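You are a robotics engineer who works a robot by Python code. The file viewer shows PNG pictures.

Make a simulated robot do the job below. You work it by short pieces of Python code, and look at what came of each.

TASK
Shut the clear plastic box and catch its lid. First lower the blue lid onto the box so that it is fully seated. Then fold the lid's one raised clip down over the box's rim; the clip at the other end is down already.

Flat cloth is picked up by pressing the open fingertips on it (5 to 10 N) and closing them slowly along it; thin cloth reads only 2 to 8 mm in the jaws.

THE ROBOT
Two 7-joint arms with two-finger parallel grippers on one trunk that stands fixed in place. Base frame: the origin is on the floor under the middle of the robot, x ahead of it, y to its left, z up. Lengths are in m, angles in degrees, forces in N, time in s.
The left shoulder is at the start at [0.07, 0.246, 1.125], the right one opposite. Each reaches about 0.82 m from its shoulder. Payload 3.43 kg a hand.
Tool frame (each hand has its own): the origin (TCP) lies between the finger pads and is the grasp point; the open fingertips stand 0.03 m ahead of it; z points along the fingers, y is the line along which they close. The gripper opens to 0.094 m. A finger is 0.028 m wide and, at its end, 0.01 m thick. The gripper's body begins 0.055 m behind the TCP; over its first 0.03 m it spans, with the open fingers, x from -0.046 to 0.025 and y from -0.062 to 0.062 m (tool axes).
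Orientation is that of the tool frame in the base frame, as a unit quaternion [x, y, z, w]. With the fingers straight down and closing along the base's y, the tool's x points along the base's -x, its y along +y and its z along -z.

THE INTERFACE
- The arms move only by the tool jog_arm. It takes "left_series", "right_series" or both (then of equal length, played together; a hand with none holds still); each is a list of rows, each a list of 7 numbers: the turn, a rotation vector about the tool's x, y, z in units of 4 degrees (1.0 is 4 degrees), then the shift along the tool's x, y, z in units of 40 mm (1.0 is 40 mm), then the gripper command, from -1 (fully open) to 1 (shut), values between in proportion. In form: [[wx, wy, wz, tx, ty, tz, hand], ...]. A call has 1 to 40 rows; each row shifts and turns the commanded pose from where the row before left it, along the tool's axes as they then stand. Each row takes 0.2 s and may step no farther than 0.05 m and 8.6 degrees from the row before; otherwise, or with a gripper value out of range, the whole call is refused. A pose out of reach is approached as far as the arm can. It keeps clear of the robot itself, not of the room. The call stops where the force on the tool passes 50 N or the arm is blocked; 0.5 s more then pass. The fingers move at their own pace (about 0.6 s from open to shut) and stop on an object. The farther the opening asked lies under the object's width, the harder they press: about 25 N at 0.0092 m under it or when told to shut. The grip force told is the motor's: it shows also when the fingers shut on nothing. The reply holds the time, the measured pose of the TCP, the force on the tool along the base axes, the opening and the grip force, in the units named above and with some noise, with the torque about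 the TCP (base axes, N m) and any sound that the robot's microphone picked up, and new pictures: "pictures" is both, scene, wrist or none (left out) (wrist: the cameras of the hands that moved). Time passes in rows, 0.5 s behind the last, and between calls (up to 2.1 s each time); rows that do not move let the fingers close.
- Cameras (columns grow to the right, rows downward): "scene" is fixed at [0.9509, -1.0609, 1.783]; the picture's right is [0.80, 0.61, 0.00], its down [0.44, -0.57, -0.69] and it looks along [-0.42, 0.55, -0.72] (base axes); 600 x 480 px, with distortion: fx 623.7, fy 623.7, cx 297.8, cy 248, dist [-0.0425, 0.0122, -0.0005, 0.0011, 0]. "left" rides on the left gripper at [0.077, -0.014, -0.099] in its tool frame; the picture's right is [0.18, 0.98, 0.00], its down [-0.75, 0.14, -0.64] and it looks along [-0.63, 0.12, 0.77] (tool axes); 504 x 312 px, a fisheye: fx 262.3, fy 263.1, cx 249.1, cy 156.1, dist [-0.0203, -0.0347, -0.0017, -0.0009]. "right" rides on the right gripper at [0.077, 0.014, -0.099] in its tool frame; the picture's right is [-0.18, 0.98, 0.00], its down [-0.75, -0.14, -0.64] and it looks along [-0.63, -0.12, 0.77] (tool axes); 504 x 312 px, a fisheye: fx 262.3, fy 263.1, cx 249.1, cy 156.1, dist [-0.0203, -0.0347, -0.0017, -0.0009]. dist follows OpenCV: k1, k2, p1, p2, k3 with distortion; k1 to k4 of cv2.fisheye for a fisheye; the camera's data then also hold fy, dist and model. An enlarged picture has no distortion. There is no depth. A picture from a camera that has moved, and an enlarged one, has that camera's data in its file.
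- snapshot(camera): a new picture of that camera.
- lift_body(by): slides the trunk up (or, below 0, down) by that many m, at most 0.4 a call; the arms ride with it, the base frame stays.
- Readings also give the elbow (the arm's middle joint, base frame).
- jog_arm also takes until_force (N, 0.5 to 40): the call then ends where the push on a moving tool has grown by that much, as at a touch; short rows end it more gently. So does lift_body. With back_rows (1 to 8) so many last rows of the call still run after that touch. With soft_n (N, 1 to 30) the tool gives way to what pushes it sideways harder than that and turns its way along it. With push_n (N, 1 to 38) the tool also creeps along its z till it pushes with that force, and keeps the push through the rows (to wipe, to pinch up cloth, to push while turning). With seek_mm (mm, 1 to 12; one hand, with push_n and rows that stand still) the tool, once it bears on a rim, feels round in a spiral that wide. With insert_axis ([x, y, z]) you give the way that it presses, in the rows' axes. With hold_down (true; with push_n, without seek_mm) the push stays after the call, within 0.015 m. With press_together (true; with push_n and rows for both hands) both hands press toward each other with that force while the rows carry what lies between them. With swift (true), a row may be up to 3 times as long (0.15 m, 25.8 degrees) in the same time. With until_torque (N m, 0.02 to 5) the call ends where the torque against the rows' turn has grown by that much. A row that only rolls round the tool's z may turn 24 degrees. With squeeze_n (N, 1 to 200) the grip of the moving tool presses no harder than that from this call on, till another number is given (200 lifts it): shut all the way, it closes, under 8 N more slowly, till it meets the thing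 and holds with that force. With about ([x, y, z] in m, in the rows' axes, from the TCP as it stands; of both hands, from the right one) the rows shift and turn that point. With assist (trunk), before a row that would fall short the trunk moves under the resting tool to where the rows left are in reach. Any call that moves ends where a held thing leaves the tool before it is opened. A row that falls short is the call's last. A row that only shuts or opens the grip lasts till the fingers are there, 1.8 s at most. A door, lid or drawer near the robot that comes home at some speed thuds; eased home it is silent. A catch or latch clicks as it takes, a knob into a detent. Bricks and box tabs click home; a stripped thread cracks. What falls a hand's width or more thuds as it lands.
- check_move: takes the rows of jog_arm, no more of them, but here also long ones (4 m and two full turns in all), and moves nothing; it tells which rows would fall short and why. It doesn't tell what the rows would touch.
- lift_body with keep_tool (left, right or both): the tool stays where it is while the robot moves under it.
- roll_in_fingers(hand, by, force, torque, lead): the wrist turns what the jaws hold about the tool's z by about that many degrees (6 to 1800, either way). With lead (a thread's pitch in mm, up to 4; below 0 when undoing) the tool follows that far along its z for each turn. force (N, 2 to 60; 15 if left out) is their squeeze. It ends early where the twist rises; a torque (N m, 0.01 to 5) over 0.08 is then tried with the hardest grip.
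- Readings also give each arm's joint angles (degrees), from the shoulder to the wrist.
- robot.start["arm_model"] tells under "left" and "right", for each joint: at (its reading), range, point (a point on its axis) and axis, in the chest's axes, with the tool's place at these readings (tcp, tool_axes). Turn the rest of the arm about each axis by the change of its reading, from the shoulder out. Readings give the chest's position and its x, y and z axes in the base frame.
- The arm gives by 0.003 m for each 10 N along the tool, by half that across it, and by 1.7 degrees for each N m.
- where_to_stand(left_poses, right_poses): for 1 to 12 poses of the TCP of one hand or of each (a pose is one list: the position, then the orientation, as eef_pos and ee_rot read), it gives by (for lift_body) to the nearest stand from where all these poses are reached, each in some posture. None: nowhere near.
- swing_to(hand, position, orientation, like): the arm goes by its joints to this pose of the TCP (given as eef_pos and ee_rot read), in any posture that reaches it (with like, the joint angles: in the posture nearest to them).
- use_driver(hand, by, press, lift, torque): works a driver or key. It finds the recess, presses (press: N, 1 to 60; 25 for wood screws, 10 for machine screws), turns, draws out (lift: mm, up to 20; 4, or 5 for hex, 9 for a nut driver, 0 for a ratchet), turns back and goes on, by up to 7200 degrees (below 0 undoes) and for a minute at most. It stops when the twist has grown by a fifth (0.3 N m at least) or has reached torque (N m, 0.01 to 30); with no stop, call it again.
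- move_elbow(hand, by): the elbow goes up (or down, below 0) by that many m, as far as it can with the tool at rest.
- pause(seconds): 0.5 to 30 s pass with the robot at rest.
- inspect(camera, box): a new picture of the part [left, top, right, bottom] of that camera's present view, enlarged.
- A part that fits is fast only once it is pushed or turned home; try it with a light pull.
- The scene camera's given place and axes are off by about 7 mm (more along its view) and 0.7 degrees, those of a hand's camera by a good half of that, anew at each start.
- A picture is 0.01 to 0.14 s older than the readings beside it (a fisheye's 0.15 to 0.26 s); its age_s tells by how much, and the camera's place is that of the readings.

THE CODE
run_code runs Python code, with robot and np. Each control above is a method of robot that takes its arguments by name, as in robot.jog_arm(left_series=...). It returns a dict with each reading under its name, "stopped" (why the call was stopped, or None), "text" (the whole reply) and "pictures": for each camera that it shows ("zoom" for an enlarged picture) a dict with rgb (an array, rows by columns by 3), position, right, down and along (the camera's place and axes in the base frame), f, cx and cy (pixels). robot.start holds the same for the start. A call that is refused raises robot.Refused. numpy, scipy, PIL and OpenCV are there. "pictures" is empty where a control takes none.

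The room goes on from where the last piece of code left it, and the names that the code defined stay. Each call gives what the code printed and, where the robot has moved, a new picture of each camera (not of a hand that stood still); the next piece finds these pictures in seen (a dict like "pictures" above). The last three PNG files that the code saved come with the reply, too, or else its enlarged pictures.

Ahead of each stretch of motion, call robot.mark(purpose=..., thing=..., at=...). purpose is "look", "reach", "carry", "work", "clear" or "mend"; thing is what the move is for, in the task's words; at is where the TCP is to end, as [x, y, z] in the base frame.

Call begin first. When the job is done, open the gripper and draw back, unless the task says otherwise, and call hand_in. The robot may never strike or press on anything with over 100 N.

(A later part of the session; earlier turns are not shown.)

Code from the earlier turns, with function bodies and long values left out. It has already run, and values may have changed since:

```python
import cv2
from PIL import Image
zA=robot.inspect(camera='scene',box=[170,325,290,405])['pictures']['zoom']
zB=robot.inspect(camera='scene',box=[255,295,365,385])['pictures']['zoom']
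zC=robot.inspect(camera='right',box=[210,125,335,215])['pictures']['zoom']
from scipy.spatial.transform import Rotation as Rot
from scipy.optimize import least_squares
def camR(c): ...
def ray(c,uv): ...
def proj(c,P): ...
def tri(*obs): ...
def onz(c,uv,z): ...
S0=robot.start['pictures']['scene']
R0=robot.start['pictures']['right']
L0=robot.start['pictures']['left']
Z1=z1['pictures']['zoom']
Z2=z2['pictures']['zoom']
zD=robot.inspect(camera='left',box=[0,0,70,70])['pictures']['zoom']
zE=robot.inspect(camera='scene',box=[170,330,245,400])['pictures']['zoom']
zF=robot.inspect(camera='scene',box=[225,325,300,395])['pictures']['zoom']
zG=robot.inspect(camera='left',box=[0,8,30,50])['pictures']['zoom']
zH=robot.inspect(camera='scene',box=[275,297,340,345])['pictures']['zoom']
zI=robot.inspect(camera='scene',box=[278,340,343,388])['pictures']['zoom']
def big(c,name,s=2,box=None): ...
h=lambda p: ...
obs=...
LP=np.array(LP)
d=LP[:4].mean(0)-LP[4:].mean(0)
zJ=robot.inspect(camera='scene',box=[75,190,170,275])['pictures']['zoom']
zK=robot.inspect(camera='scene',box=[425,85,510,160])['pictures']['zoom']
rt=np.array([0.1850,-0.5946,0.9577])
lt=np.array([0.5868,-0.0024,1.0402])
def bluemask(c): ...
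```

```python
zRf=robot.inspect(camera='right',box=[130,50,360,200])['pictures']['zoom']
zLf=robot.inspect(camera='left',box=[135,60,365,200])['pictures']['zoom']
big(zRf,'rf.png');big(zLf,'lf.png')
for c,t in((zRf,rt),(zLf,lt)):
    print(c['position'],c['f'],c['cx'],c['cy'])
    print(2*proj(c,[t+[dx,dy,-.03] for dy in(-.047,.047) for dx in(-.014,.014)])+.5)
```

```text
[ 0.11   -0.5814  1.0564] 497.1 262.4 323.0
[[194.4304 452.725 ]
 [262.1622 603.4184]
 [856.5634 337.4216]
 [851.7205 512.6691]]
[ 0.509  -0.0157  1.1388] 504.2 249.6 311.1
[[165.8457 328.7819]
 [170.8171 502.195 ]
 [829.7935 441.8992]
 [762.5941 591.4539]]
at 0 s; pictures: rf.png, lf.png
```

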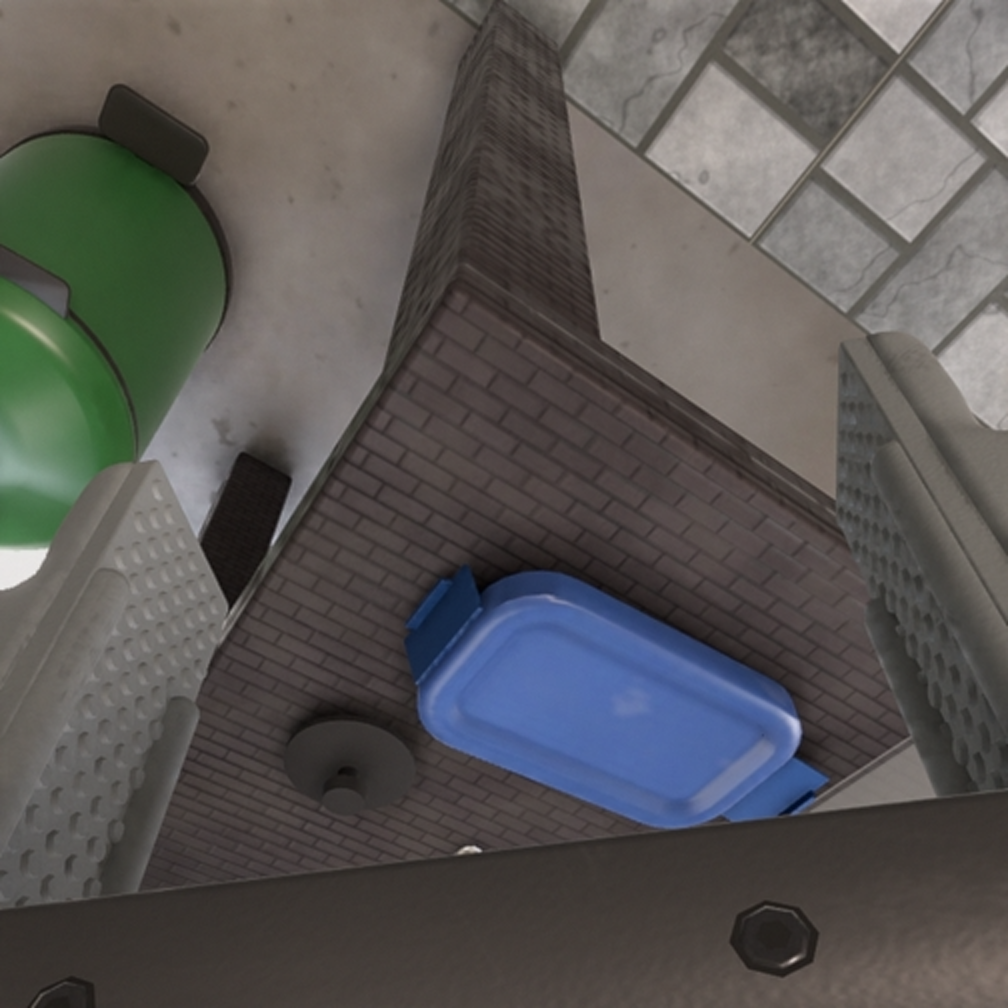

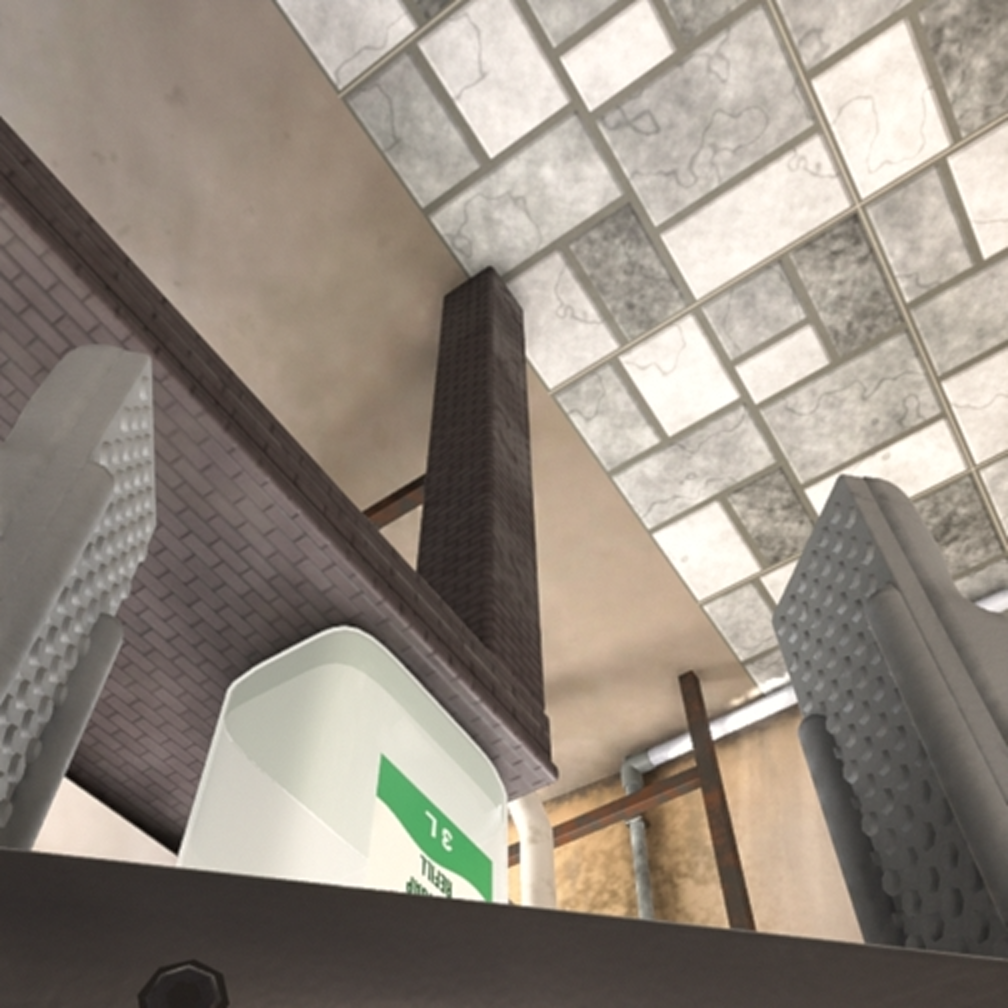

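```python
def ortho(c,z,x0,x1,y0,y1,res):
    xs=np.arange(x0,x1,res);ys=np.arange(y0,y1,res)
    X,Y=np.meshgrid(xs,ys,indexing='ij')
    P=np.c_[X.ravel(),Y.ravel(),np.full(X.size,z)]
    uv=proj(c,P); bad=((P-c['position'])@c['along'])<0.02; uv[bad]=-10
    uv=uv.reshape(X.shape+(2,)).astype(np.float32)
    return cv2.remap(c['rgb'],uv[...,0],uv[...,1],cv2.INTER_CUBIC),xs,ys
G=(-0.9,1.1,-1.2,1.6,0.005)
oS,xs,ys=ortho(S0,0,*G);oR,_,_=ortho(R0,0,*G);oL,_,_=ortho(L0,0,*G)
Image.fromarray(np.vstack([oS,oR,oL])).save('floor.png')
def match(oa,ob,xs,ys,z,ca,cb,W=22,Sx=10,step=20,th=0.85):
    ga=cv2.cvtColor(oa,cv2.COLOR_RGB2GRAY).astype(np.float32);gb=cv2.cvtColor(ob,cv2.COLOR_RGB2GRAY).astype(np.float32)
    res=xs[1]-xs[0];out=[]
    for i in range(W+Sx,ga.shape[0]-W-Sx,step):
        for j in range(W+Sx,ga.shape[1]-W-Sx,step):
            t=ga[i-W:i+W+1,j-W:j+W+1];s=gb[i-W-Sx:i+W+Sx+1,j-W-Sx:j+W+Sx+1]
            if t.min()==0 or s.min()==0 or t.std()<2: continue
            m=cv2.matchTemplate(s,t,cv2.TM_CCOEFF_NORMED);a,b=np.unravel_index(m.argmax(),m.shape)
            if m.max()<th or a in(0,2*Sx) or b in(0,2*Sx): continue
            da=.5*(m[a-1,b]-m[a+1,b])/(m[a-1,b]-2*m[a,b]+m[a+1,b]);db=.5*(m[a,b-1]-m[a,b+1])/(m[a,b-1]-2*m[a,b]+m[a,b+1])
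            Pa=np.array([xs[i],ys[j],z]);Pb=Pa+[(a+da-Sx)*res,(b+db-Sx)*res,0]
            out.append((Pa,Pb-Pa,proj(ca,Pa)[0],proj(cb,Pb)[0],m.max()))
    return out
mR=match(oS,oR,xs,ys,0,S0,R0);mL=match(oS,oL,xs,ys,0,S0,L0)
for m in (mR,mL):
    print(len(m))
    for a in m[::3]: print(a[0],a[1],round(a[4],2))
```

```text
0
13
[0.36 1.16 0.  ] [ 0.0243 -0.0022  0.    ] 0.91
[0.46 1.06 0.  ] [ 0.0228 -0.002   0.    ] 0.93
[0.46 1.36 0.  ] [ 0.0262 -0.0022  0.    ] 0.98
[0.56 1.06 0.  ] [ 0.0237 -0.0022  0.    ] 0.94
[0.56 1.36 0.  ] [ 0.0235 -0.005   0.    ] 0.86
at 0 s; pictures: floor.png
```

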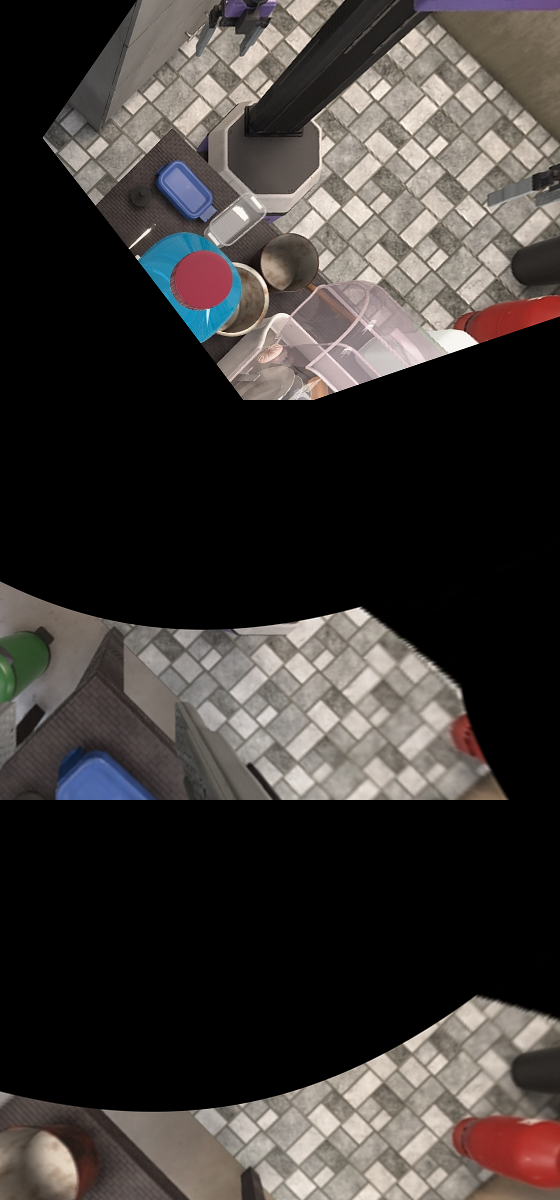

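```python
zRfl=robot.inspect(camera='right',box=[300,0,480,150])['pictures']['zoom']
zSfl=robot.inspect(camera='scene',box=[320,140,580,320])['pictures']['zoom']
oR2,_,_=ortho(zRfl,0,*G);oS2,_,_=ortho(zSfl,0,*G)
mR=match(oS2,oR2,xs,ys,0,zSfl,zRfl,W=14,Sx=7,step=12,th=.8);mRL=match(oL,oR2,xs,ys,0,L0,zRfl,W=14,Sx=7,step=15,th=.85);mL=match(oS2,oL,xs,ys,0,zSfl,L0,W=14,Sx=7,step=15,th=.9)
for m in (mR,mRL,mL):
    print(len(m))
    for a in m[::6]: print(a[0],a[1],round(a[4],2))
for c in (S0,Z1,zA,zB,zE,zF,zH,zI,zJ,zK,zSfl): c['id']=0
for c in (R0,Z2,zC,zRf,zRfl): c['id']=1
for c in (L0,zD,zG,zLf): c['id']=2
CAL=np.zeros((3,6))
def cal(c,C=None):
    C=CAL if C is None else C
    p=C[c['id']];R=camR(c);U,_,Vt=np.linalg.svd(R);R=U@Vt
    R2=R@Rot.from_rotvec(p[:3]).as_matrix()
    d=dict(c);d['position']=c['position']+R@p[3:];d['right'],d['down'],d['along']=R2.T
    return d
tips=[(zJ,rt,(-1,1),(793,428)),(zJ,rt,(1,1),(900,494)),(zJ,rt,(1,-1),(475,820)),(zK,lt,(-1,1),(617,514)),(zK,lt,(1,1),(765,571)),
(zRf,rt,(-1,-1),(158,461)),(zRf,rt,(1,-1),(229,609)),(zRf,rt,(-1,1),(841,342)),(zRf,rt,(1,1),(836,513)),
(zLf,lt,(-1,-1),(151,354)),(zLf,lt,(1,-1),(157,522)),(zLf,lt,(-1,1),(841,474)),(zLf,lt,(1,1),(774,619))]
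ties=[[(c,h(a)),(zG,h(b))] for c,a,b in obs]+[[(zI,h((32,186))),(zG,h((72,450))),(zC,h((921,658)))],[(zI,h((84,568))),(zG,h((57,573)))],
[(zE,(124,179)),(zC,h((217,311)))],[(zE,(125,322)),(zC,h((87,464)))],[(zE,(108,369)),(zC,h((64,378)))],[(zE,(90,249)),(zC,h((142,254)))],[(zE,(90,336)),(zC,h((67,349)))]]
floor=[[(ca,a[2]),(cb,a[3])] for m,ca,cb in((mR,zSfl,zRfl),(mRL,L0,zRfl),(mL,zSfl,L0)) for a in m]
def resid(x):
    C=x[:18].reshape(3,6);w,g,tz=x[18:21];r=[]
    r+=list(C[0,:3]/np.radians(.5))+list(C[0,3:]/.006)+list(C[1:,:3].ravel()/np.radians(.3))+list(C[1:,3:].ravel()/.003)
    r+=[(w-.014)/.001,(g-.048)/.001,(tz-.03)/.001]
    for c,t,(a,b),uv in tips:
        o,d=ray(cal(c,C),h(uv));P=t+[a*w,b*g,-tz];r+=list(np.cross(P-o,d)/(.0006 if c['id']==0 else .0003))
    for T in ties:
        ob=[(cal(c,C),uv) for c,uv in T];P,_=tri(*ob)
        for c,uv in ob:
            o,d=ray(c,uv);r+=list(np.cross(P-o,d)/.0005)
    for (ca,a),(cb,b) in floor:
        r+=list((onz(cal(ca,C),a,0)-onz(cal(cb,C),b,0))[:2]/.008)
    return np.array(r)
s=least_squares(resid,np.r_[np.zeros(18),.014,.048,.03],loss='soft_l1',x_scale=.001)
CAL=s.x[:18].reshape(3,6);print(np.degrees(CAL[:,:3]),CAL[:,3:],s.x[18:],s.cost)
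for T in ties: print(tri(*[(cal(c),uv) for c,uv in T]))
```

```text
54
[0.045 0.525 0.   ] [0.0009 0.0031 0.    ] 0.97
[0.165 0.645 0.   ] [0.001  0.0022 0.    ] 0.94
[0.225 0.705 0.   ] [0.0013 0.0016 0.    ] 0.91
[0.285 0.765 0.   ] [ 0.0012 -0.      0.    ] 0.95
[0.345 0.765 0.   ] [ 0.0014 -0.0008  0.    ] 0.96
[0.405 0.705 0.   ] [ 0.0014 -0.0007  0.    ] 0.94
[0.465 0.825 0.   ] [ 0.0021 -0.0017  0.    ] 0.9
[0.525 0.945 0.   ] [ 0.0014 -0.0013  0.    ] 0.92
[0.645 0.885 0.   ] [ 0.0014 -0.0046  0.    ] 0.92
91
[0.405 0.855 0.   ] [-0.0182 -0.0015  0.    ] 0.98
[0.555 0.63  0.   ] [-0.0189 -0.0003  0.    ] 0.98
[0.63 0.33 0.  ] [-0.0151 -0.0028  0.    ] 0.94
[0.63 0.78 0.  ] [-0.0188 -0.0032  0.    ] 0.98
[0.705 0.03  0.   ] [-0.0154 -0.0014  0.    ] 0.97
[0.705 0.48  0.   ] [-0.0191 -0.0037  0.    ] 0.98
[0.705 0.93  0.   ] [-0.0199 -0.0033  0.    ] 0.97
[ 0.78  -0.045  0.   ] [-0.0163  0.      0.    ] 0.95
[0.78  0.405 0.   ] [-0.0187 -0.0024  0.    ] 0.97
[0.78  0.855 0.   ] [-0.0192 -0.0038  0.    ] 0.99
[0.855 0.105 0.   ] [-0.0179 -0.0005  0.    ] 0.96
[0.855 0.555 0.   ] [-0.0197 -0.0034  0.    ] 0.98
[0.855 1.005 0.   ] [-0.0208 -0.005   0.    ] 0.98
[0.93  0.405 0.   ] [-0.0198 -0.003   0.    ] 0.98
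[0.93  0.855 0.   ] [-0.0214 -0.0045  0.    ] 0.99
[0.93  1.305 0.   ] [-0.0203 -0.0138  0.    ] 0.86
18
[0.33  1.305 0.   ] [ 0.026  -0.0019  0.    ] 0.93
[0.405 1.455 0.   ] [ 0.0323 -0.0031  0.    ] 0.92
[0.555 1.005 0.   ] [ 0.0213 -0.0016  0.    ] 0.9
[[-0.0723  0.1469  0.1564]
 [-0.2796  0.0883  0.0557]
 [ 0.2967  0.4635 -0.0364]] [[ 0.002  -0.0053 -0.0001]
 [ 0.0036 -0.0014  0.0007]
 [-0.0012 -0.0033  0.0021]] [0.0136 0.0483 0.0298] 12.010290820131868
(array([ 0.4545, -0.4132,  0.7652]), [0.0002, 0.0002])
(array([ 0.4879, -0.3849,  0.7653]), [0.0001, 0.0001])
(array([ 0.4937, -0.3914,  0.7654]), [0.0004, 0.0004])
(array([ 0.46  , -0.4198,  0.7653]), [0.0001, 0.0001])
(array([ 0.5576, -0.5365,  0.7656]), [0.0002, 0.0002])
(array([ 0.5903, -0.5079,  0.7647]), [0.0004, 0.0004])
(array([ 0.5962, -0.5145,  0.765 ]), [0.0, 0.0])
(array([ 0.5634, -0.5432,  0.7658]), [0.0003, 0.0003])
(array([ 0.4831, -0.5007,  0.7358]), [0.0001, 0.0001, 0.0001])
(array([ 0.5171, -0.5354,  0.7351]), [0.0003, 0.0003])
(array([ 0.344 , -0.6389,  0.7458]), [0.0001, 0.0001])
(array([ 0.3784, -0.6737,  0.7459]), [0.0001, 0.0001])
(array([ 0.373 , -0.6794,  0.7231]), [0.0, 0.0])
(array([ 0.3419, -0.6546,  0.7261]), [0.0001, 0.0001])
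(array([ 0.3629, -0.6758,  0.7263]), [0.0, 0.0])
at 0 s; pictures: 017_zoom.png, 018_zoom.png
```

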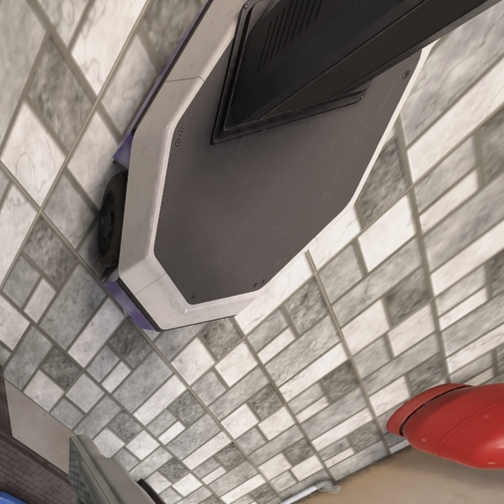

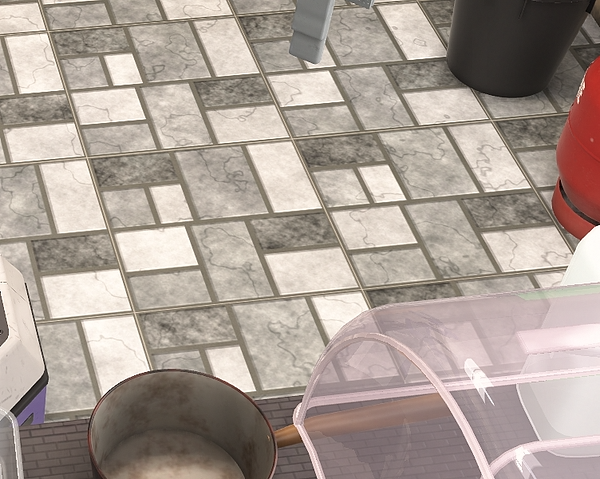

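```python
from scipy.spatial import ConvexHull
def rrect(a,b,r,n=8):
    pts=[]
    for k,(sx,sy) in enumerate([(1,1),(-1,1),(-1,-1),(1,-1)]):
        for t in np.linspace(0,np.pi/2,n)+k*np.pi/2: pts.append([sx*(a-r)+r*np.cos(t),sy*(b-r)+r*np.sin(t)])
    return np.array(pts)
def contour(c,th=22,seed=None):
    s=cv2.resize(bluemask(c).astype(np.float32),None,fx=4,fy=4,interpolation=cv2.INTER_LINEAR)
    cs,_=cv2.findContours((s>th).astype(np.uint8),cv2.RETR_EXTERNAL,cv2.CHAIN_APPROX_NONE)
    k=[q for q in cs if cv2.pointPolygonTest(q,(seed[0]*4.,seed[1]*4.),False)>0][0]
    return (k[::12,0]+.5)/4-.5
cA=contour(zA,25,(280,240));cC=contour(zC,30,(250,250))
cA=cA[~(((cA[:,0]<72)&(cA[:,1]>185))|((cA[:,0]>487)&(cA[:,1]<275)))]
cC=cC[~(((cC[:,0]<113)&(cC[:,1]<238))|((cC[:,0]>345)&(cC[:,1]>300)))]
def hulld(uv,pts):
    H=ConvexHull(uv);return (pts@H.equations[:,:2].T+H.equations[:,2]).max(1)
def lidpts(x):
    cx,cy,cz,yaw,pit,a,b,r,H,ch,cv=x
    R=Rot.from_euler('ZY',[yaw,pit]).as_matrix()
    o=rrect(a,b,r);i=rrect(a-ch,b-ch,r-ch)
    P=np.r_[np.c_[o,np.zeros(32)],np.c_[o,np.full(32,H-cv)],np.c_[i,np.full(32,H)]]
    return P@R.T+[cx,cy,cz]
cAc,cCc=cal(zA),cal(zC)
def f(x):
    P=lidpts(x);return np.r_[hulld(proj(cAc,P),cA),hulld(proj(cCc,P),cC),(x[9]-.002)/.001,(x[10]-.002)/.001]
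s=least_squares(f,[.422,-.595,.727,np.radians(45),.06,.085,.047,.025,.014,.002,.002],x_scale=.001,loss='soft_l1')
LX=s.x;print(LX,np.degrees(LX[3:5]),np.std(s.fun))
def overlay(c,curves,name,s=2):
    im=cv2.resize(c['rgb'],None,fx=s,fy=s,interpolation=cv2.INTER_CUBIC).copy()
    for P in curves:
        uv=(proj(c,P)+.5)*s-.5;cv2.polylines(im,[np.round(uv*16).astype(np.int32)],True,(255,255,0),1,cv2.LINE_AA,4)
    Image.fromarray(im).save(name)
P=lidpts(LX);overlay(cAc,P.reshape(3,32,3),'a.png');overlay(cCc,P.reshape(3,32,3),'c.png')
# table height
for z in np.arange(.714,.728,.002):
    a,_,_=ortho(cal(Z1),z,.30,.35,-.62,-.56,.0005);b,_,_=ortho(cal(Z2),z,.30,.35,-.62,-.56,.0005)
    a=a.mean(2).astype(np.float32);b=b.mean(2).astype(np.float32);a-=cv2.GaussianBlur(a,(0,0),4);b-=cv2.GaussianBlur(b,(0,0),4)
    a=np.clip(a,-8,8);b=np.clip(b,-8,8)
    print(round(z,3),np.corrcoef(a.ravel(),b.ravel())[0,1])
LP=np.array([tri(*[(cal(c),uv) for c,uv in T])[0] for T in ties[:8]])
BC=LP.mean(0);d=LP[:4].mean(0)-LP[4:].mean(0);BY=np.arctan2(d[1],d[0]);print(BC,np.degrees(BY))
RB=Rot.from_euler('Z',BY).as_matrix();print((LP-BC)@RB)
for z in (.772,.776,.78,.784):
    print(z,[((onz(cal(c),h(p),z)-BC)@RB)[:2] for c,p in[(zH,(560,130)),(zI,(590,588)),(zI,(590,526)),(zH,(176,650)),(zH,(1015,650))]])
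```

```text
[ 0.4223 -0.5957  0.7267  0.7839  0.0712  0.0849  0.049   0.0298  0.0164
  0.0022  0.0016] [44.9118  4.0794] 0.21621233437033974
0.714 -0.021901575787608662
0.716 -0.044354642854013374
0.718 -0.13525807620774694
0.72 0.49522228395389656
0.722 -0.08682545806047205
0.724 -0.053306148245076276
0.726 -0.1925631967405182
0.728 0.3952500998700406
[ 0.5255 -0.4639  0.7653] 129.85594088561848
[[ 0.0844  0.0219 -0.0001]
 [ 0.0847 -0.0218 -0.    ]
 [ 0.076  -0.0221  0.0001]
 [ 0.0758  0.022   0.0001]
 [-0.0763  0.0218  0.0003]
 [-0.0754 -0.0216 -0.0006]
 [-0.0841 -0.0219 -0.0003]
 [-0.0851  0.0217  0.0005]]
0.772 [array([ 0.0866, -0.0005]), array([-0.0783,  0.    ]), array([-0.0709, -0.0004]), array([0.0166, 0.0452]), array([ 0.0123, -0.0457])]
0.776 [array([ 0.0834, -0.0002]), array([-0.0809,  0.0002]), array([-0.0735, -0.0002]), array([0.0137, 0.0452]), array([ 0.0094, -0.0453])]
0.78 [array([ 0.0802, -0.    ]), array([-0.0835,  0.0004]), array([-0.0761, -0.    ]), array([0.0107, 0.0452]), array([ 0.0065, -0.045 ])]
0.784 [array([0.077 , 0.0002]), array([-0.086 ,  0.0006]), array([-0.0786,  0.0002]), array([0.0078, 0.0453]), array([ 0.0035, -0.0446])]
at 0 s; pictures: a.png, c.png
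```

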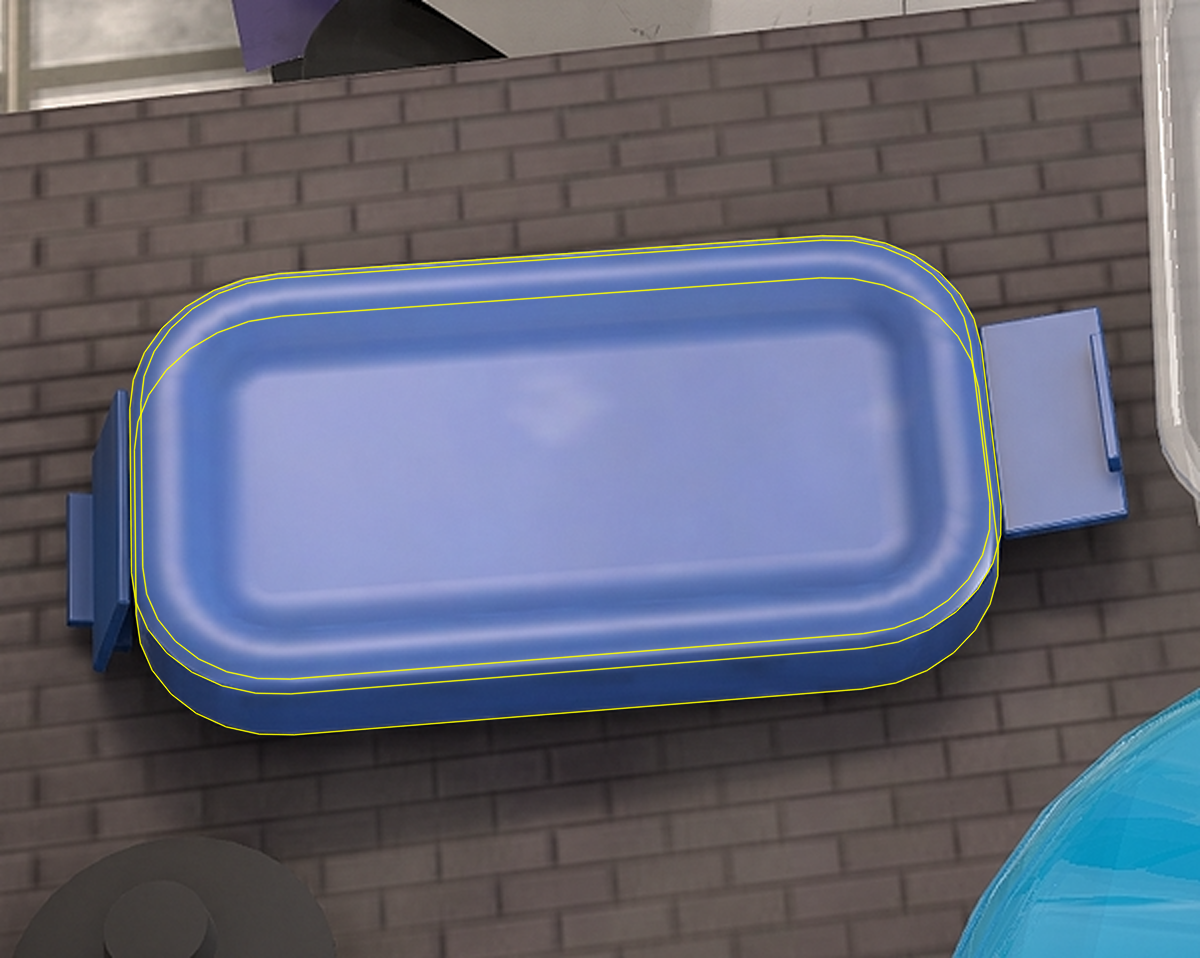

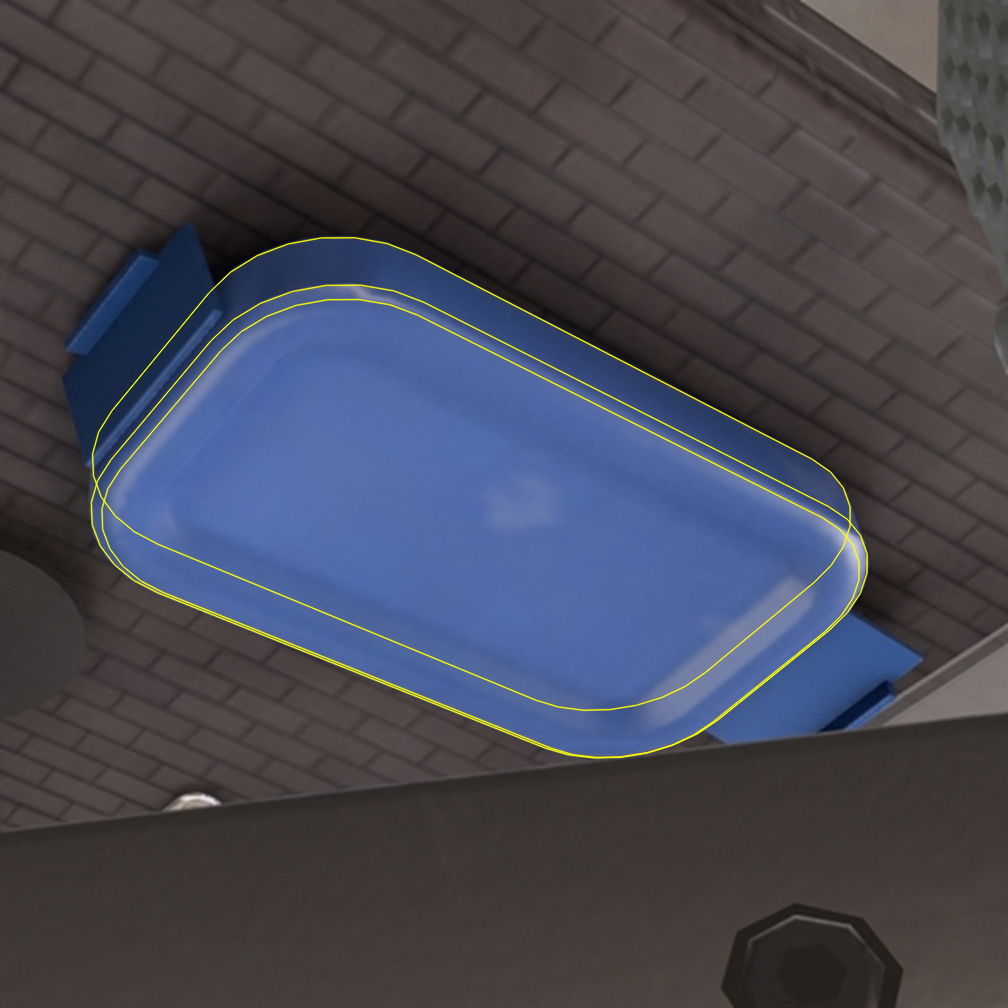

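```python
def insp(cam,box):
    c=robot.inspect(camera=cam,box=[int(round(b)) for b in box])['pictures']['zoom'];c['id']={'scene':0,'right':1,'left':2}[cam];return c
def enh(c,name,s=2,g=0.6,box=None):
    im=c['rgb']
    if box: im=im[box[1]:box[3],box[0]:box[2]]
    im=(255*(im/255.)**g).astype(np.uint8)
    Image.fromarray(cv2.resize(im,None,fx=s,fy=s,interpolation=cv2.INTER_CUBIC)).save(name)
q1=insp('scene',[168,352,204,392]);enh(q1,'q1.png')
q2=insp('right',[213,130,253,172]);enh(q2,'q2.png')
p=proj(cal(L0),[[.5,-.518,.733]])[0];print(p)
q3=insp('left',[max(0,p[0]-10),max(0,p[1]-12),p[0]+10,p[1]+12]);enh(q3,'q3.png',g=1.2)
```

```text
[18.9631 -0.3594]
at 0 s; pictures: q1.png, q2.png, q3.png
```

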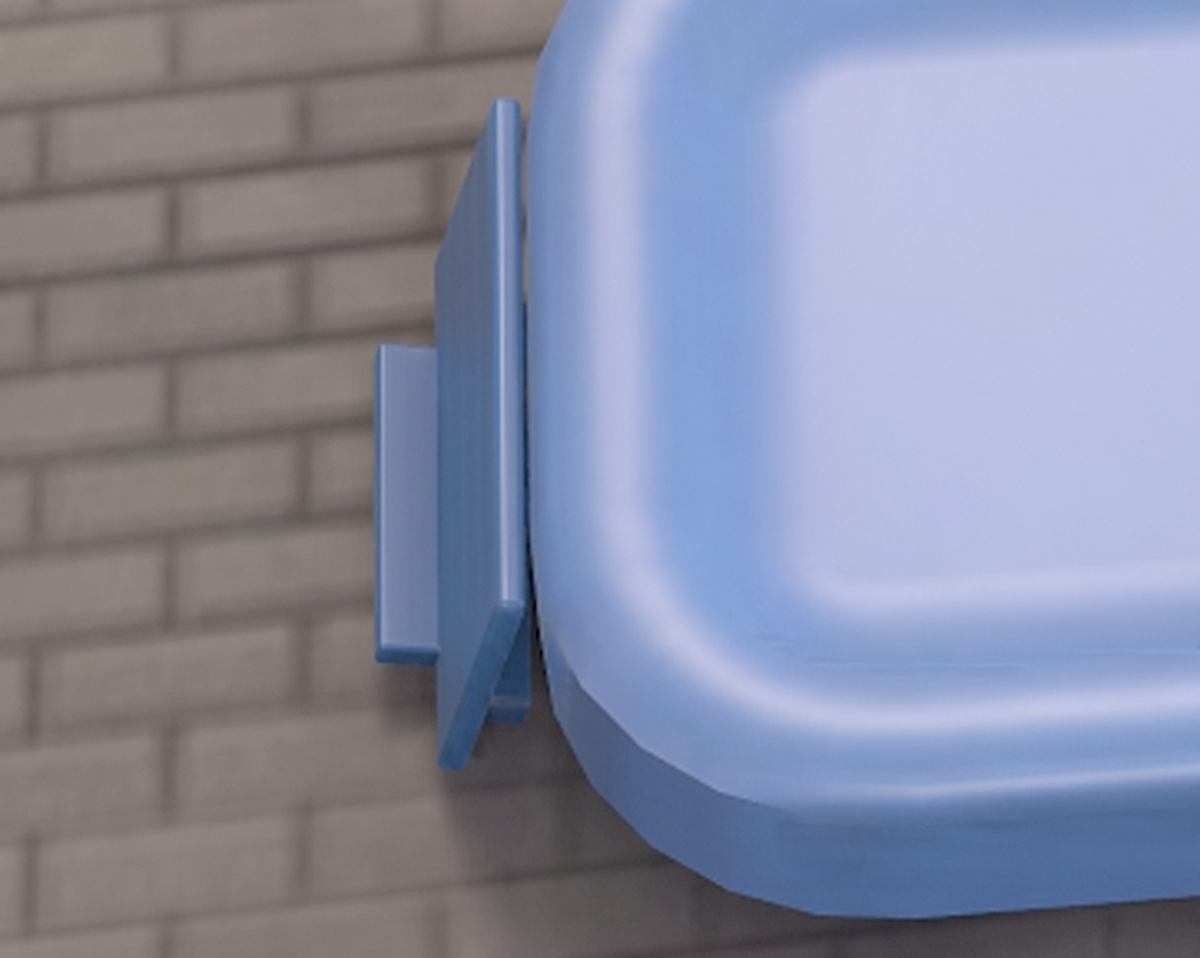

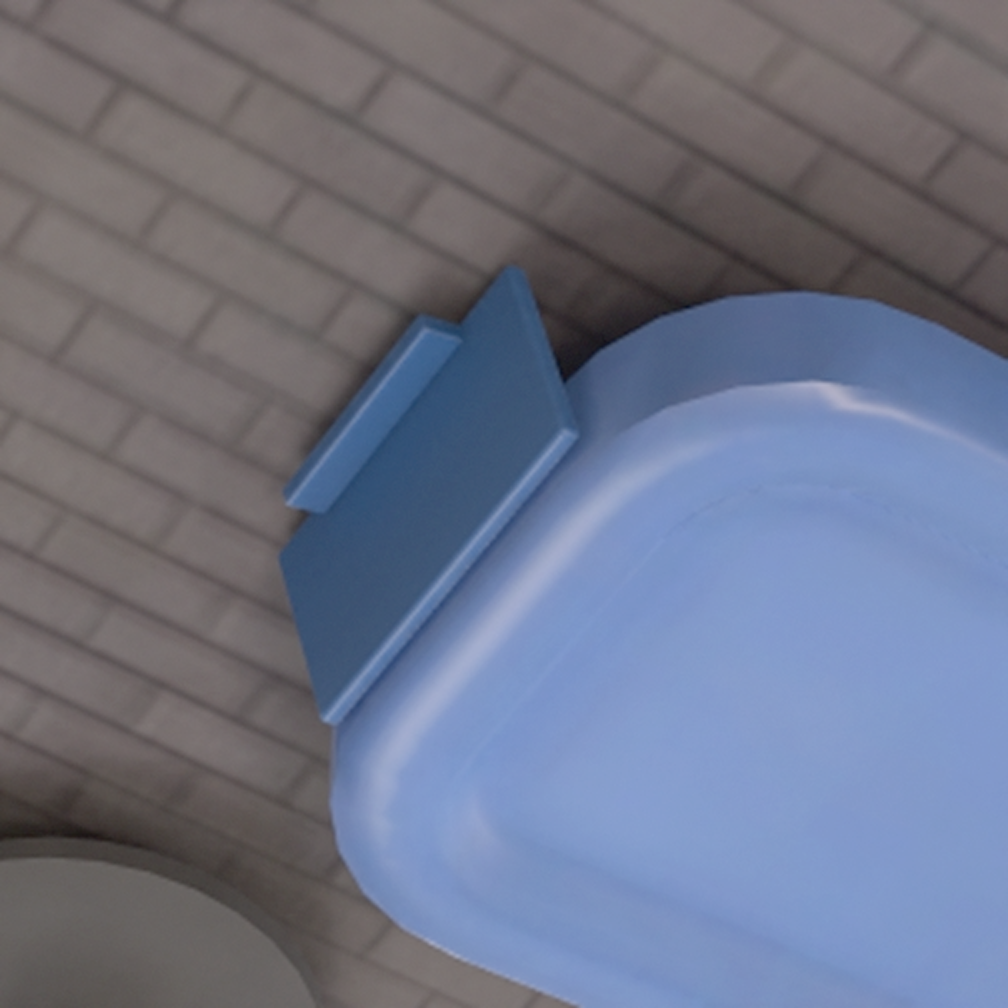

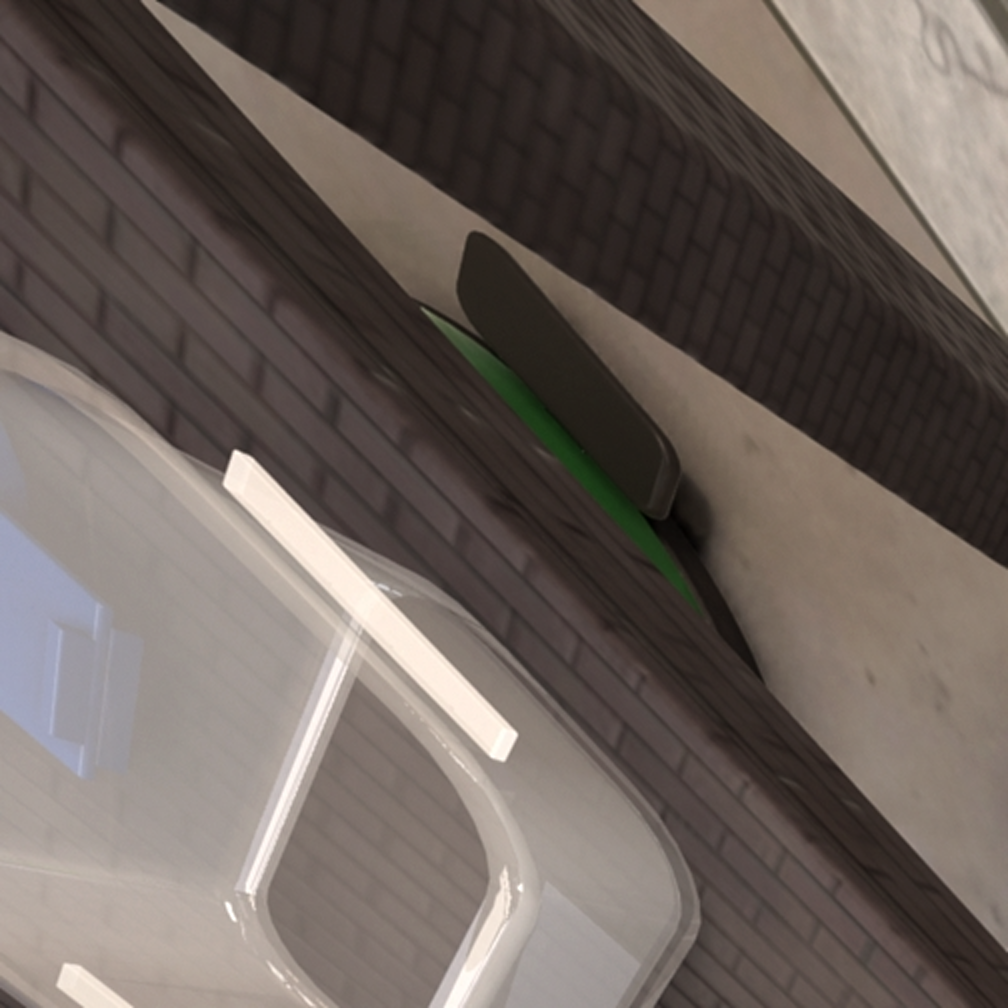

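```python
RL=Rot.from_euler('ZY',LX[3:5]).as_matrix();LC=LX[:3]
a,b=cal(q1),cal(q2)
for n,p,q in [('top far outer',(496,100),(563,429)),('top far inner',(520,101),(579,436)),('top near outer',(499,605),(320,717)),('bot near outer',(439,768),(279,556)),('bot far outer',(435,264),(508,266)),('lip far top',(377,346),(420,329)),('lip near top',(377,648),(287,502)),('lip near bot',(376,662),(283,492)),('lip far root',(437,348),(461,341)),('lip near root',(438,651),(323,514))]:
    P,e=tri((a,h(p)),(b,h(q)));print(n,P,(P-LC)@RL,e)
def onplane(c,uv,P0,n):
    o,d=ray(c,uv);return o+d*((P0-o)@n)/(d@n)
for y in (-.0195,-.021,-.022):
    print(y,[(onplane(a,h(p),LC+RL[:,1]*y,RL[:,1])-LC)@RL for p in[(529,708),(526,724)]])
t1=insp('scene',[150,320,215,365]);t2=insp('right',[205,85,275,150])
for z in np.arange(.718,.7255,.0005):
    A,_,_=ortho(cal(t1),z,.27,.32,-.65,-.60,.0003);B,_,_=ortho(cal(t2),z,.27,.32,-.65,-.60,.0003)
    A=A.mean(2).astype(np.float32);B=B.mean(2).astype(np.float32);A-=cv2.GaussianBlur(A,(0,0),8);B-=cv2.GaussianBlur(B,(0,0),8)
    print(round(z,4),np.corrcoef(A.ravel(),B.ravel())[0,1].round(3))
for T in ties[8:10]:
    P,_=tri(*[(cal(c),uv) for c,uv in T]);print((P-LC)@RL)
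print((tri((cal(zF),(339,171)),(cal(zC),h((851,612))))[0]-LC)@RL)
print((onplane(cal(zF),(356,310),LC-RL[:,1]*.0245,RL[:,1])-LC)@RL)
```

```text
top far outer [ 0.3438 -0.6391  0.7458] [-0.0873  0.0247  0.0128] [0.0002, 0.0002]
top far inner [ 0.3453 -0.6378  0.7454] [-0.0853  0.0246  0.0126] [0.0001, 0.0001]
top near outer [ 0.3785 -0.6742  0.7458] [-0.0876 -0.0246  0.0129] [0.0003, 0.0003]
bot near outer [ 0.373  -0.6797  0.723 ] [-0.0937 -0.0247 -0.0104] [0.0001, 0.0001]
bot far outer [ 0.3381 -0.6448  0.723 ] [-0.0938  0.0247 -0.0105] [0.0, 0.0]
lip far top [ 0.342  -0.6552  0.7266] [-0.0986  0.0146 -0.0071] [0.0002, 0.0002]
lip near top [ 0.3628 -0.6758  0.7264] [-0.0984 -0.0147 -0.0073] [0.0, 0.0]
lip near bot [ 0.3627 -0.6763  0.7247] [-0.0987 -0.0149 -0.0091] [0.0001, 0.0001]
lip far root [ 0.3454 -0.6516  0.7252] [-0.0936  0.0147 -0.0082] [0.0001, 0.0001]
lip near root [ 0.3663 -0.6726  0.7252] [-0.0936 -0.0148 -0.0083] [0.0001, 0.0001]
-0.0195 [array([-0.0863, -0.0195, -0.0105]), array([-0.0867, -0.0195, -0.0129])]
-0.021 [array([-0.0861, -0.021 , -0.0081]), array([-0.0865, -0.021 , -0.0105])]
-0.022 [array([-0.0861, -0.022 , -0.0066]), array([-0.0864, -0.022 , -0.0089])]
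0.718 0.008
0.7185 0.058
0.719 0.224
0.7195 0.518
0.72 0.78
0.7205 0.734
0.721 0.412
0.7215 0.086
0.722 -0.121
0.7225 -0.199
0.723 -0.183
0.7235 -0.147
0.724 -0.129
0.7245 -0.135
0.725 -0.165
0.7255 -0.194
[0.1092 0.0244 0.0168]
[ 0.1088 -0.0242  0.0162]
[0.0863 0.025  0.0129]
[ 0.0858 -0.0245  0.0138]
at 0 s; pictures: 022_zoom.png, 023_zoom.png
```

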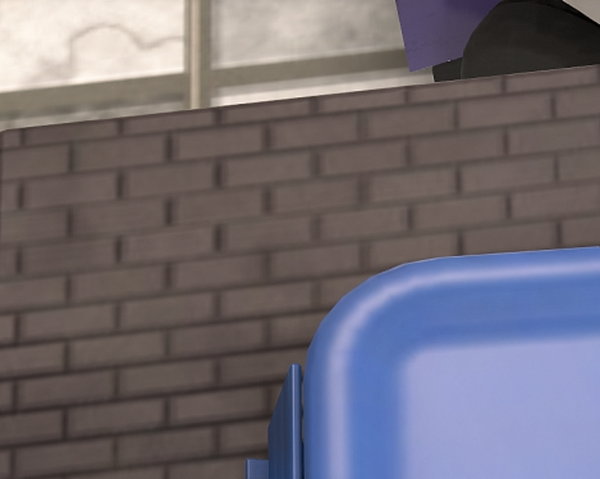

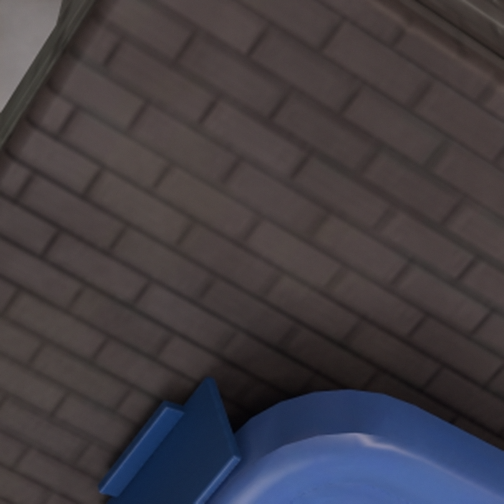

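```python
from scipy.spatial.transform import Slerp
from scipy.interpolate import BSpline
TZ=0.7202
def T_(R,p):
    T=np.eye(4);T[:3,:3]=R;T[:3,3]=p;return T
def pose(r,hand='right'): return T_(Rot.from_quat(r[hand+'_ee_rot']).as_matrix(),r[hand+'_eef_pos'])
def p7(T): return [float(v) for v in np.r_[T[:3,3],Rot.from_matrix(T[:3,:3]).as_quat()]]
def gcmd(w): return float(np.clip(1-2*w/0.094,-1,1))
def rows_from(T0,Ts,ws):
    rows=[];P=T0
    for T,w in zip(Ts,ws):
        D=np.linalg.inv(P)@T
        rows.append([float(v) for v in np.r_[np.degrees(Rot.from_matrix(D[:3,:3]).as_rotvec())/4,D[:3,3]/.04,gcmd(w)]]);P=T
    return rows
def ease(n): 
    t=np.arange(1,n+1)/n;return t*t*(3-2*t)
def path(T0,T1,n,via=(),rot=(0,1)):
    C=np.array([T0[:3,3],*via,T1[:3,3]]);k=len(C)-1
    sp=BSpline(np.r_[np.zeros(k+1),np.ones(k+1)],C,k);u=np.linspace(0,1,400);Q=sp(u)
    L=np.r_[0,np.cumsum(np.linalg.norm(np.diff(Q,axis=0),axis=1))+1e-12*np.arange(1,400)];s=ease(n)
    sl=Slerp([0,1],Rot.from_matrix([T0[:3,:3],T1[:3,:3]]))
    return [T_(sl(np.clip((a-rot[0])/(rot[1]-rot[0]),0,1)).as_matrix(),sp(np.interp(a*L[-1],L,u))) for a in s]
def up(T,dz):
    T=T.copy();T[2,3]+=dz;return T
def show(r):
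    print({k:r.get(k) for k in('stopped','time','right_eef_pos','right_ee_rot','right_force','right_wrist_torque','right_grip_width','right_grasp_force','right_joint angles')})
    for l in r['text'].split('\n'):
        if not l.startswith(('left_','right_','chest axes','time','trunk')): print('  ',l)
DOWN=np.diag([-1.,1,-1])
TL=T_(RL,LC)
lean=np.radians(5)
Rg=Rot.from_euler('Y',lean).as_matrix()@DOWN
# finger's lid-side edge passes x=-0.0856 at z=0.0148; its lower corner at lid z=-0.0105
edge=np.array([-.0856,0,.0148])+Rg[:,2]*(.0253/np.cos(lean))
GL=T_(Rg,edge+Rg[:,0]*.014-Rg[:,2]*.03)
TG=TL@GL;print('corner',TL@np.r_[edge,1],'grasp',p7(TG))
TB=T_(RB,[BC[0],BC[1],.770]);TP=TB@GL;print('place',p7(TP))
print('disc',[(onz(cal(Z1),p,.726)-LC)@RL for p in[(84,358),(35,405),(133,403)]])
print(robot.where_to_stand(right_poses=[p7(TG),p7(TP),p7(up(TP,.05))])['text'])
T0=pose(robot.start);TPre=up(TG,.045)
Ts=path(T0,TPre,11,via=[TPre[:3,3]+[0,0,.08]],rot=(0,.95))
rows=rows_from(T0,Ts,np.linspace(.094,.066,11));print(np.array(rows))
print(robot.check_move(right_series=rows)['text'])
print(robot.check_move(right_series=rows_from(T0,[TPre,TG,up(TG,.09),up(TP,.04),TP],[.06]*5))['text'])
```

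```text
corner [ 0.3598 -0.6581  0.7225  1.    ] grasp [0.35332169881827574, -0.664521195617793, 0.7543365382239837, -0.3807740514335946, 0.9212743367232142, -0.030233105677698567, -0.073148325825879]
place [0.5890026133718311, -0.5400281388505505, 0.7906060213412196, 0.9049136773758271, -0.42335397192424007, 0.03950938440503769, 0.01848403359827606]
disc [array([-0.0783, -0.0638, -0.0063]), array([-0.1093, -0.0931, -0.0085]), array([-0.0482, -0.1   , -0.0042])]
by: -0.1
[[ 0.0221  0.0521 -0.2747 -0.125  -0.0517  0.0583 -1.    ]
 [ 0.0606  0.1429 -0.7531 -0.3389 -0.1473  0.1629 -0.9404]
 [ 0.0905  0.2134 -1.1252 -0.4917 -0.2429  0.2516 -0.8809]
 [ 0.1118  0.2639 -1.391  -0.5778 -0.339   0.3281 -0.8213]
 [ 0.1247  0.2941 -1.5505 -0.5959 -0.4227  0.3966 -0.7617]
 [ 0.1289  0.3042 -1.6036 -0.5514 -0.4724  0.4602 -0.7021]
 [ 0.1247  0.2941 -1.5505 -0.4563 -0.4629  0.5174 -0.6426]
 [ 0.1118  0.2639 -1.391  -0.3292 -0.3749  0.5527 -0.583 ]
 [ 0.0905  0.2134 -1.1252 -0.1967 -0.2191  0.5248 -0.5234]
 [ 0.0352  0.0831 -0.4381 -0.0919 -0.0701  0.3861 -0.4638]
 [ 0.      0.     -0.     -0.0256 -0.0057  0.1449 -0.4043]]
every row is in reach
every row is in reach
at 0 s; pictures: scene
```

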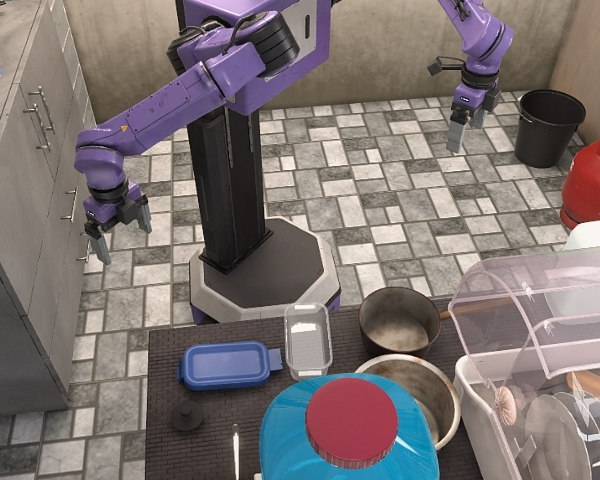

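```python
ex=RB[:,0]
for d in (0.01,0.02,0.03):
    Tq=TP.copy();Tq[:3,3]-=ex*d
    print(d,robot.check_move(right_series=rows_from(T0,[TPre,TG,up(TG,.09),up(Tq,.04),Tq],[.06]*5))['text'])
Rf=Rot.from_euler('Z',-90,degrees=True).as_matrix()@DOWN   # in box frame: tool y along box +x
print(Rf)
F0=TB@T_(Rot.from_euler('Y',-8,degrees=True).as_matrix()@Rf,[.05,0,.05]);F1=TB@T_(Rot.from_euler('Y',18,degrees=True).as_matrix()@Rf,[.06,0,.035]);F2=TB@T_(Rot.from_euler('Y',-14,degrees=True).as_matrix()@Rf,[-.055,0,.035])
print(robot.check_move(right_series=rows_from(T0,[TPre,TG,up(TG,.09),up(TP,.04),TP,up(TP,.05),F0,F1,up(F0,.03),F2],[.06]*10))['text'])
for n,T in dict(TG=TG,TP=TP,F0=F0,F1=F1,F2=F2).items(): print(n,robot.where_to_stand(right_poses=[p7(T)])['text'])
```

```text
0.01 every row is in reach
0.02 every row is in reach
0.03 every row is in reach
[[-0.  1.  0.]
 [ 1.  0.  0.]
 [ 0.  0. -1.]]
every row is in reach
TG by: -0.2
TP by: -0.1
F0 by: 0.0
F1 by: 0.0
F2 by: None
at 0 s; pictures: scene
```

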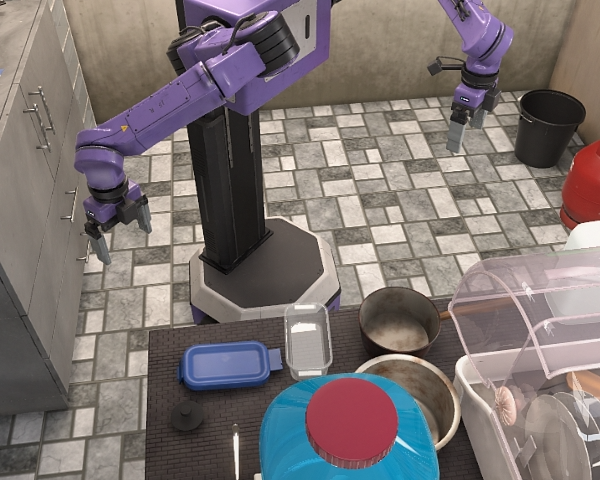

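```python
robot.mark(purpose='reach',thing='blue lid',at=[float(v) for v in TG[:3,3]])
r=robot.jog_arm(right_series=rows);show(r);print(p7(TPre))
CMD=TPre
def inspP(cam,P,half,ref=None):
    c=dict(ref or robot.snapshot(camera=cam)['pictures'][cam]);c['id']={'scene':0,'right':1,'left':2}[cam]
    u,v=proj(cal(c),P)[0];H,W=c['rgb'].shape[:2]
    return insp(cam,[max(0,u-half),max(0,v-half*.8),min(W,u+half),min(H,v+half*.8)])
w1=inspP('right',TG[:3,3]+[0,0,-.005],90);enh(w1,'w1.png',g=.8)
s1=inspP('scene',TG[:3,3],50);enh(s1,'s1.png',g=.8)
```

```text
{'stopped': None, 'time': 2.8, 'right_eef_pos': [0.3549, -0.6644, 0.8003], 'right_ee_rot': [-0.379, 0.922, -0.03, -0.073], 'right_force': [0.3, 0.4, 0.5], 'right_wrist_torque': [-0.02, -0.03, 0.01], 'right_grip_width': 0.0661, 'right_grasp_force': 0.1, 'right_joint angles': [96.5, 15.0, -61.1, 79.1, -128.9, 65.1, 32.5]}
   right joints allow a turn about the tool's z of: [150.0, -220.0]
   chest position: [-0.0006, -0.0004, 1.1249]
[0.35332169881827574, -0.664521195617793, 0.7993365382239838, -0.3807740514335946, 0.9212743367232142, -0.030233105677698567, -0.073148325825879]
at 3 s; pictures: scene, right, w1.png, s1.png
```

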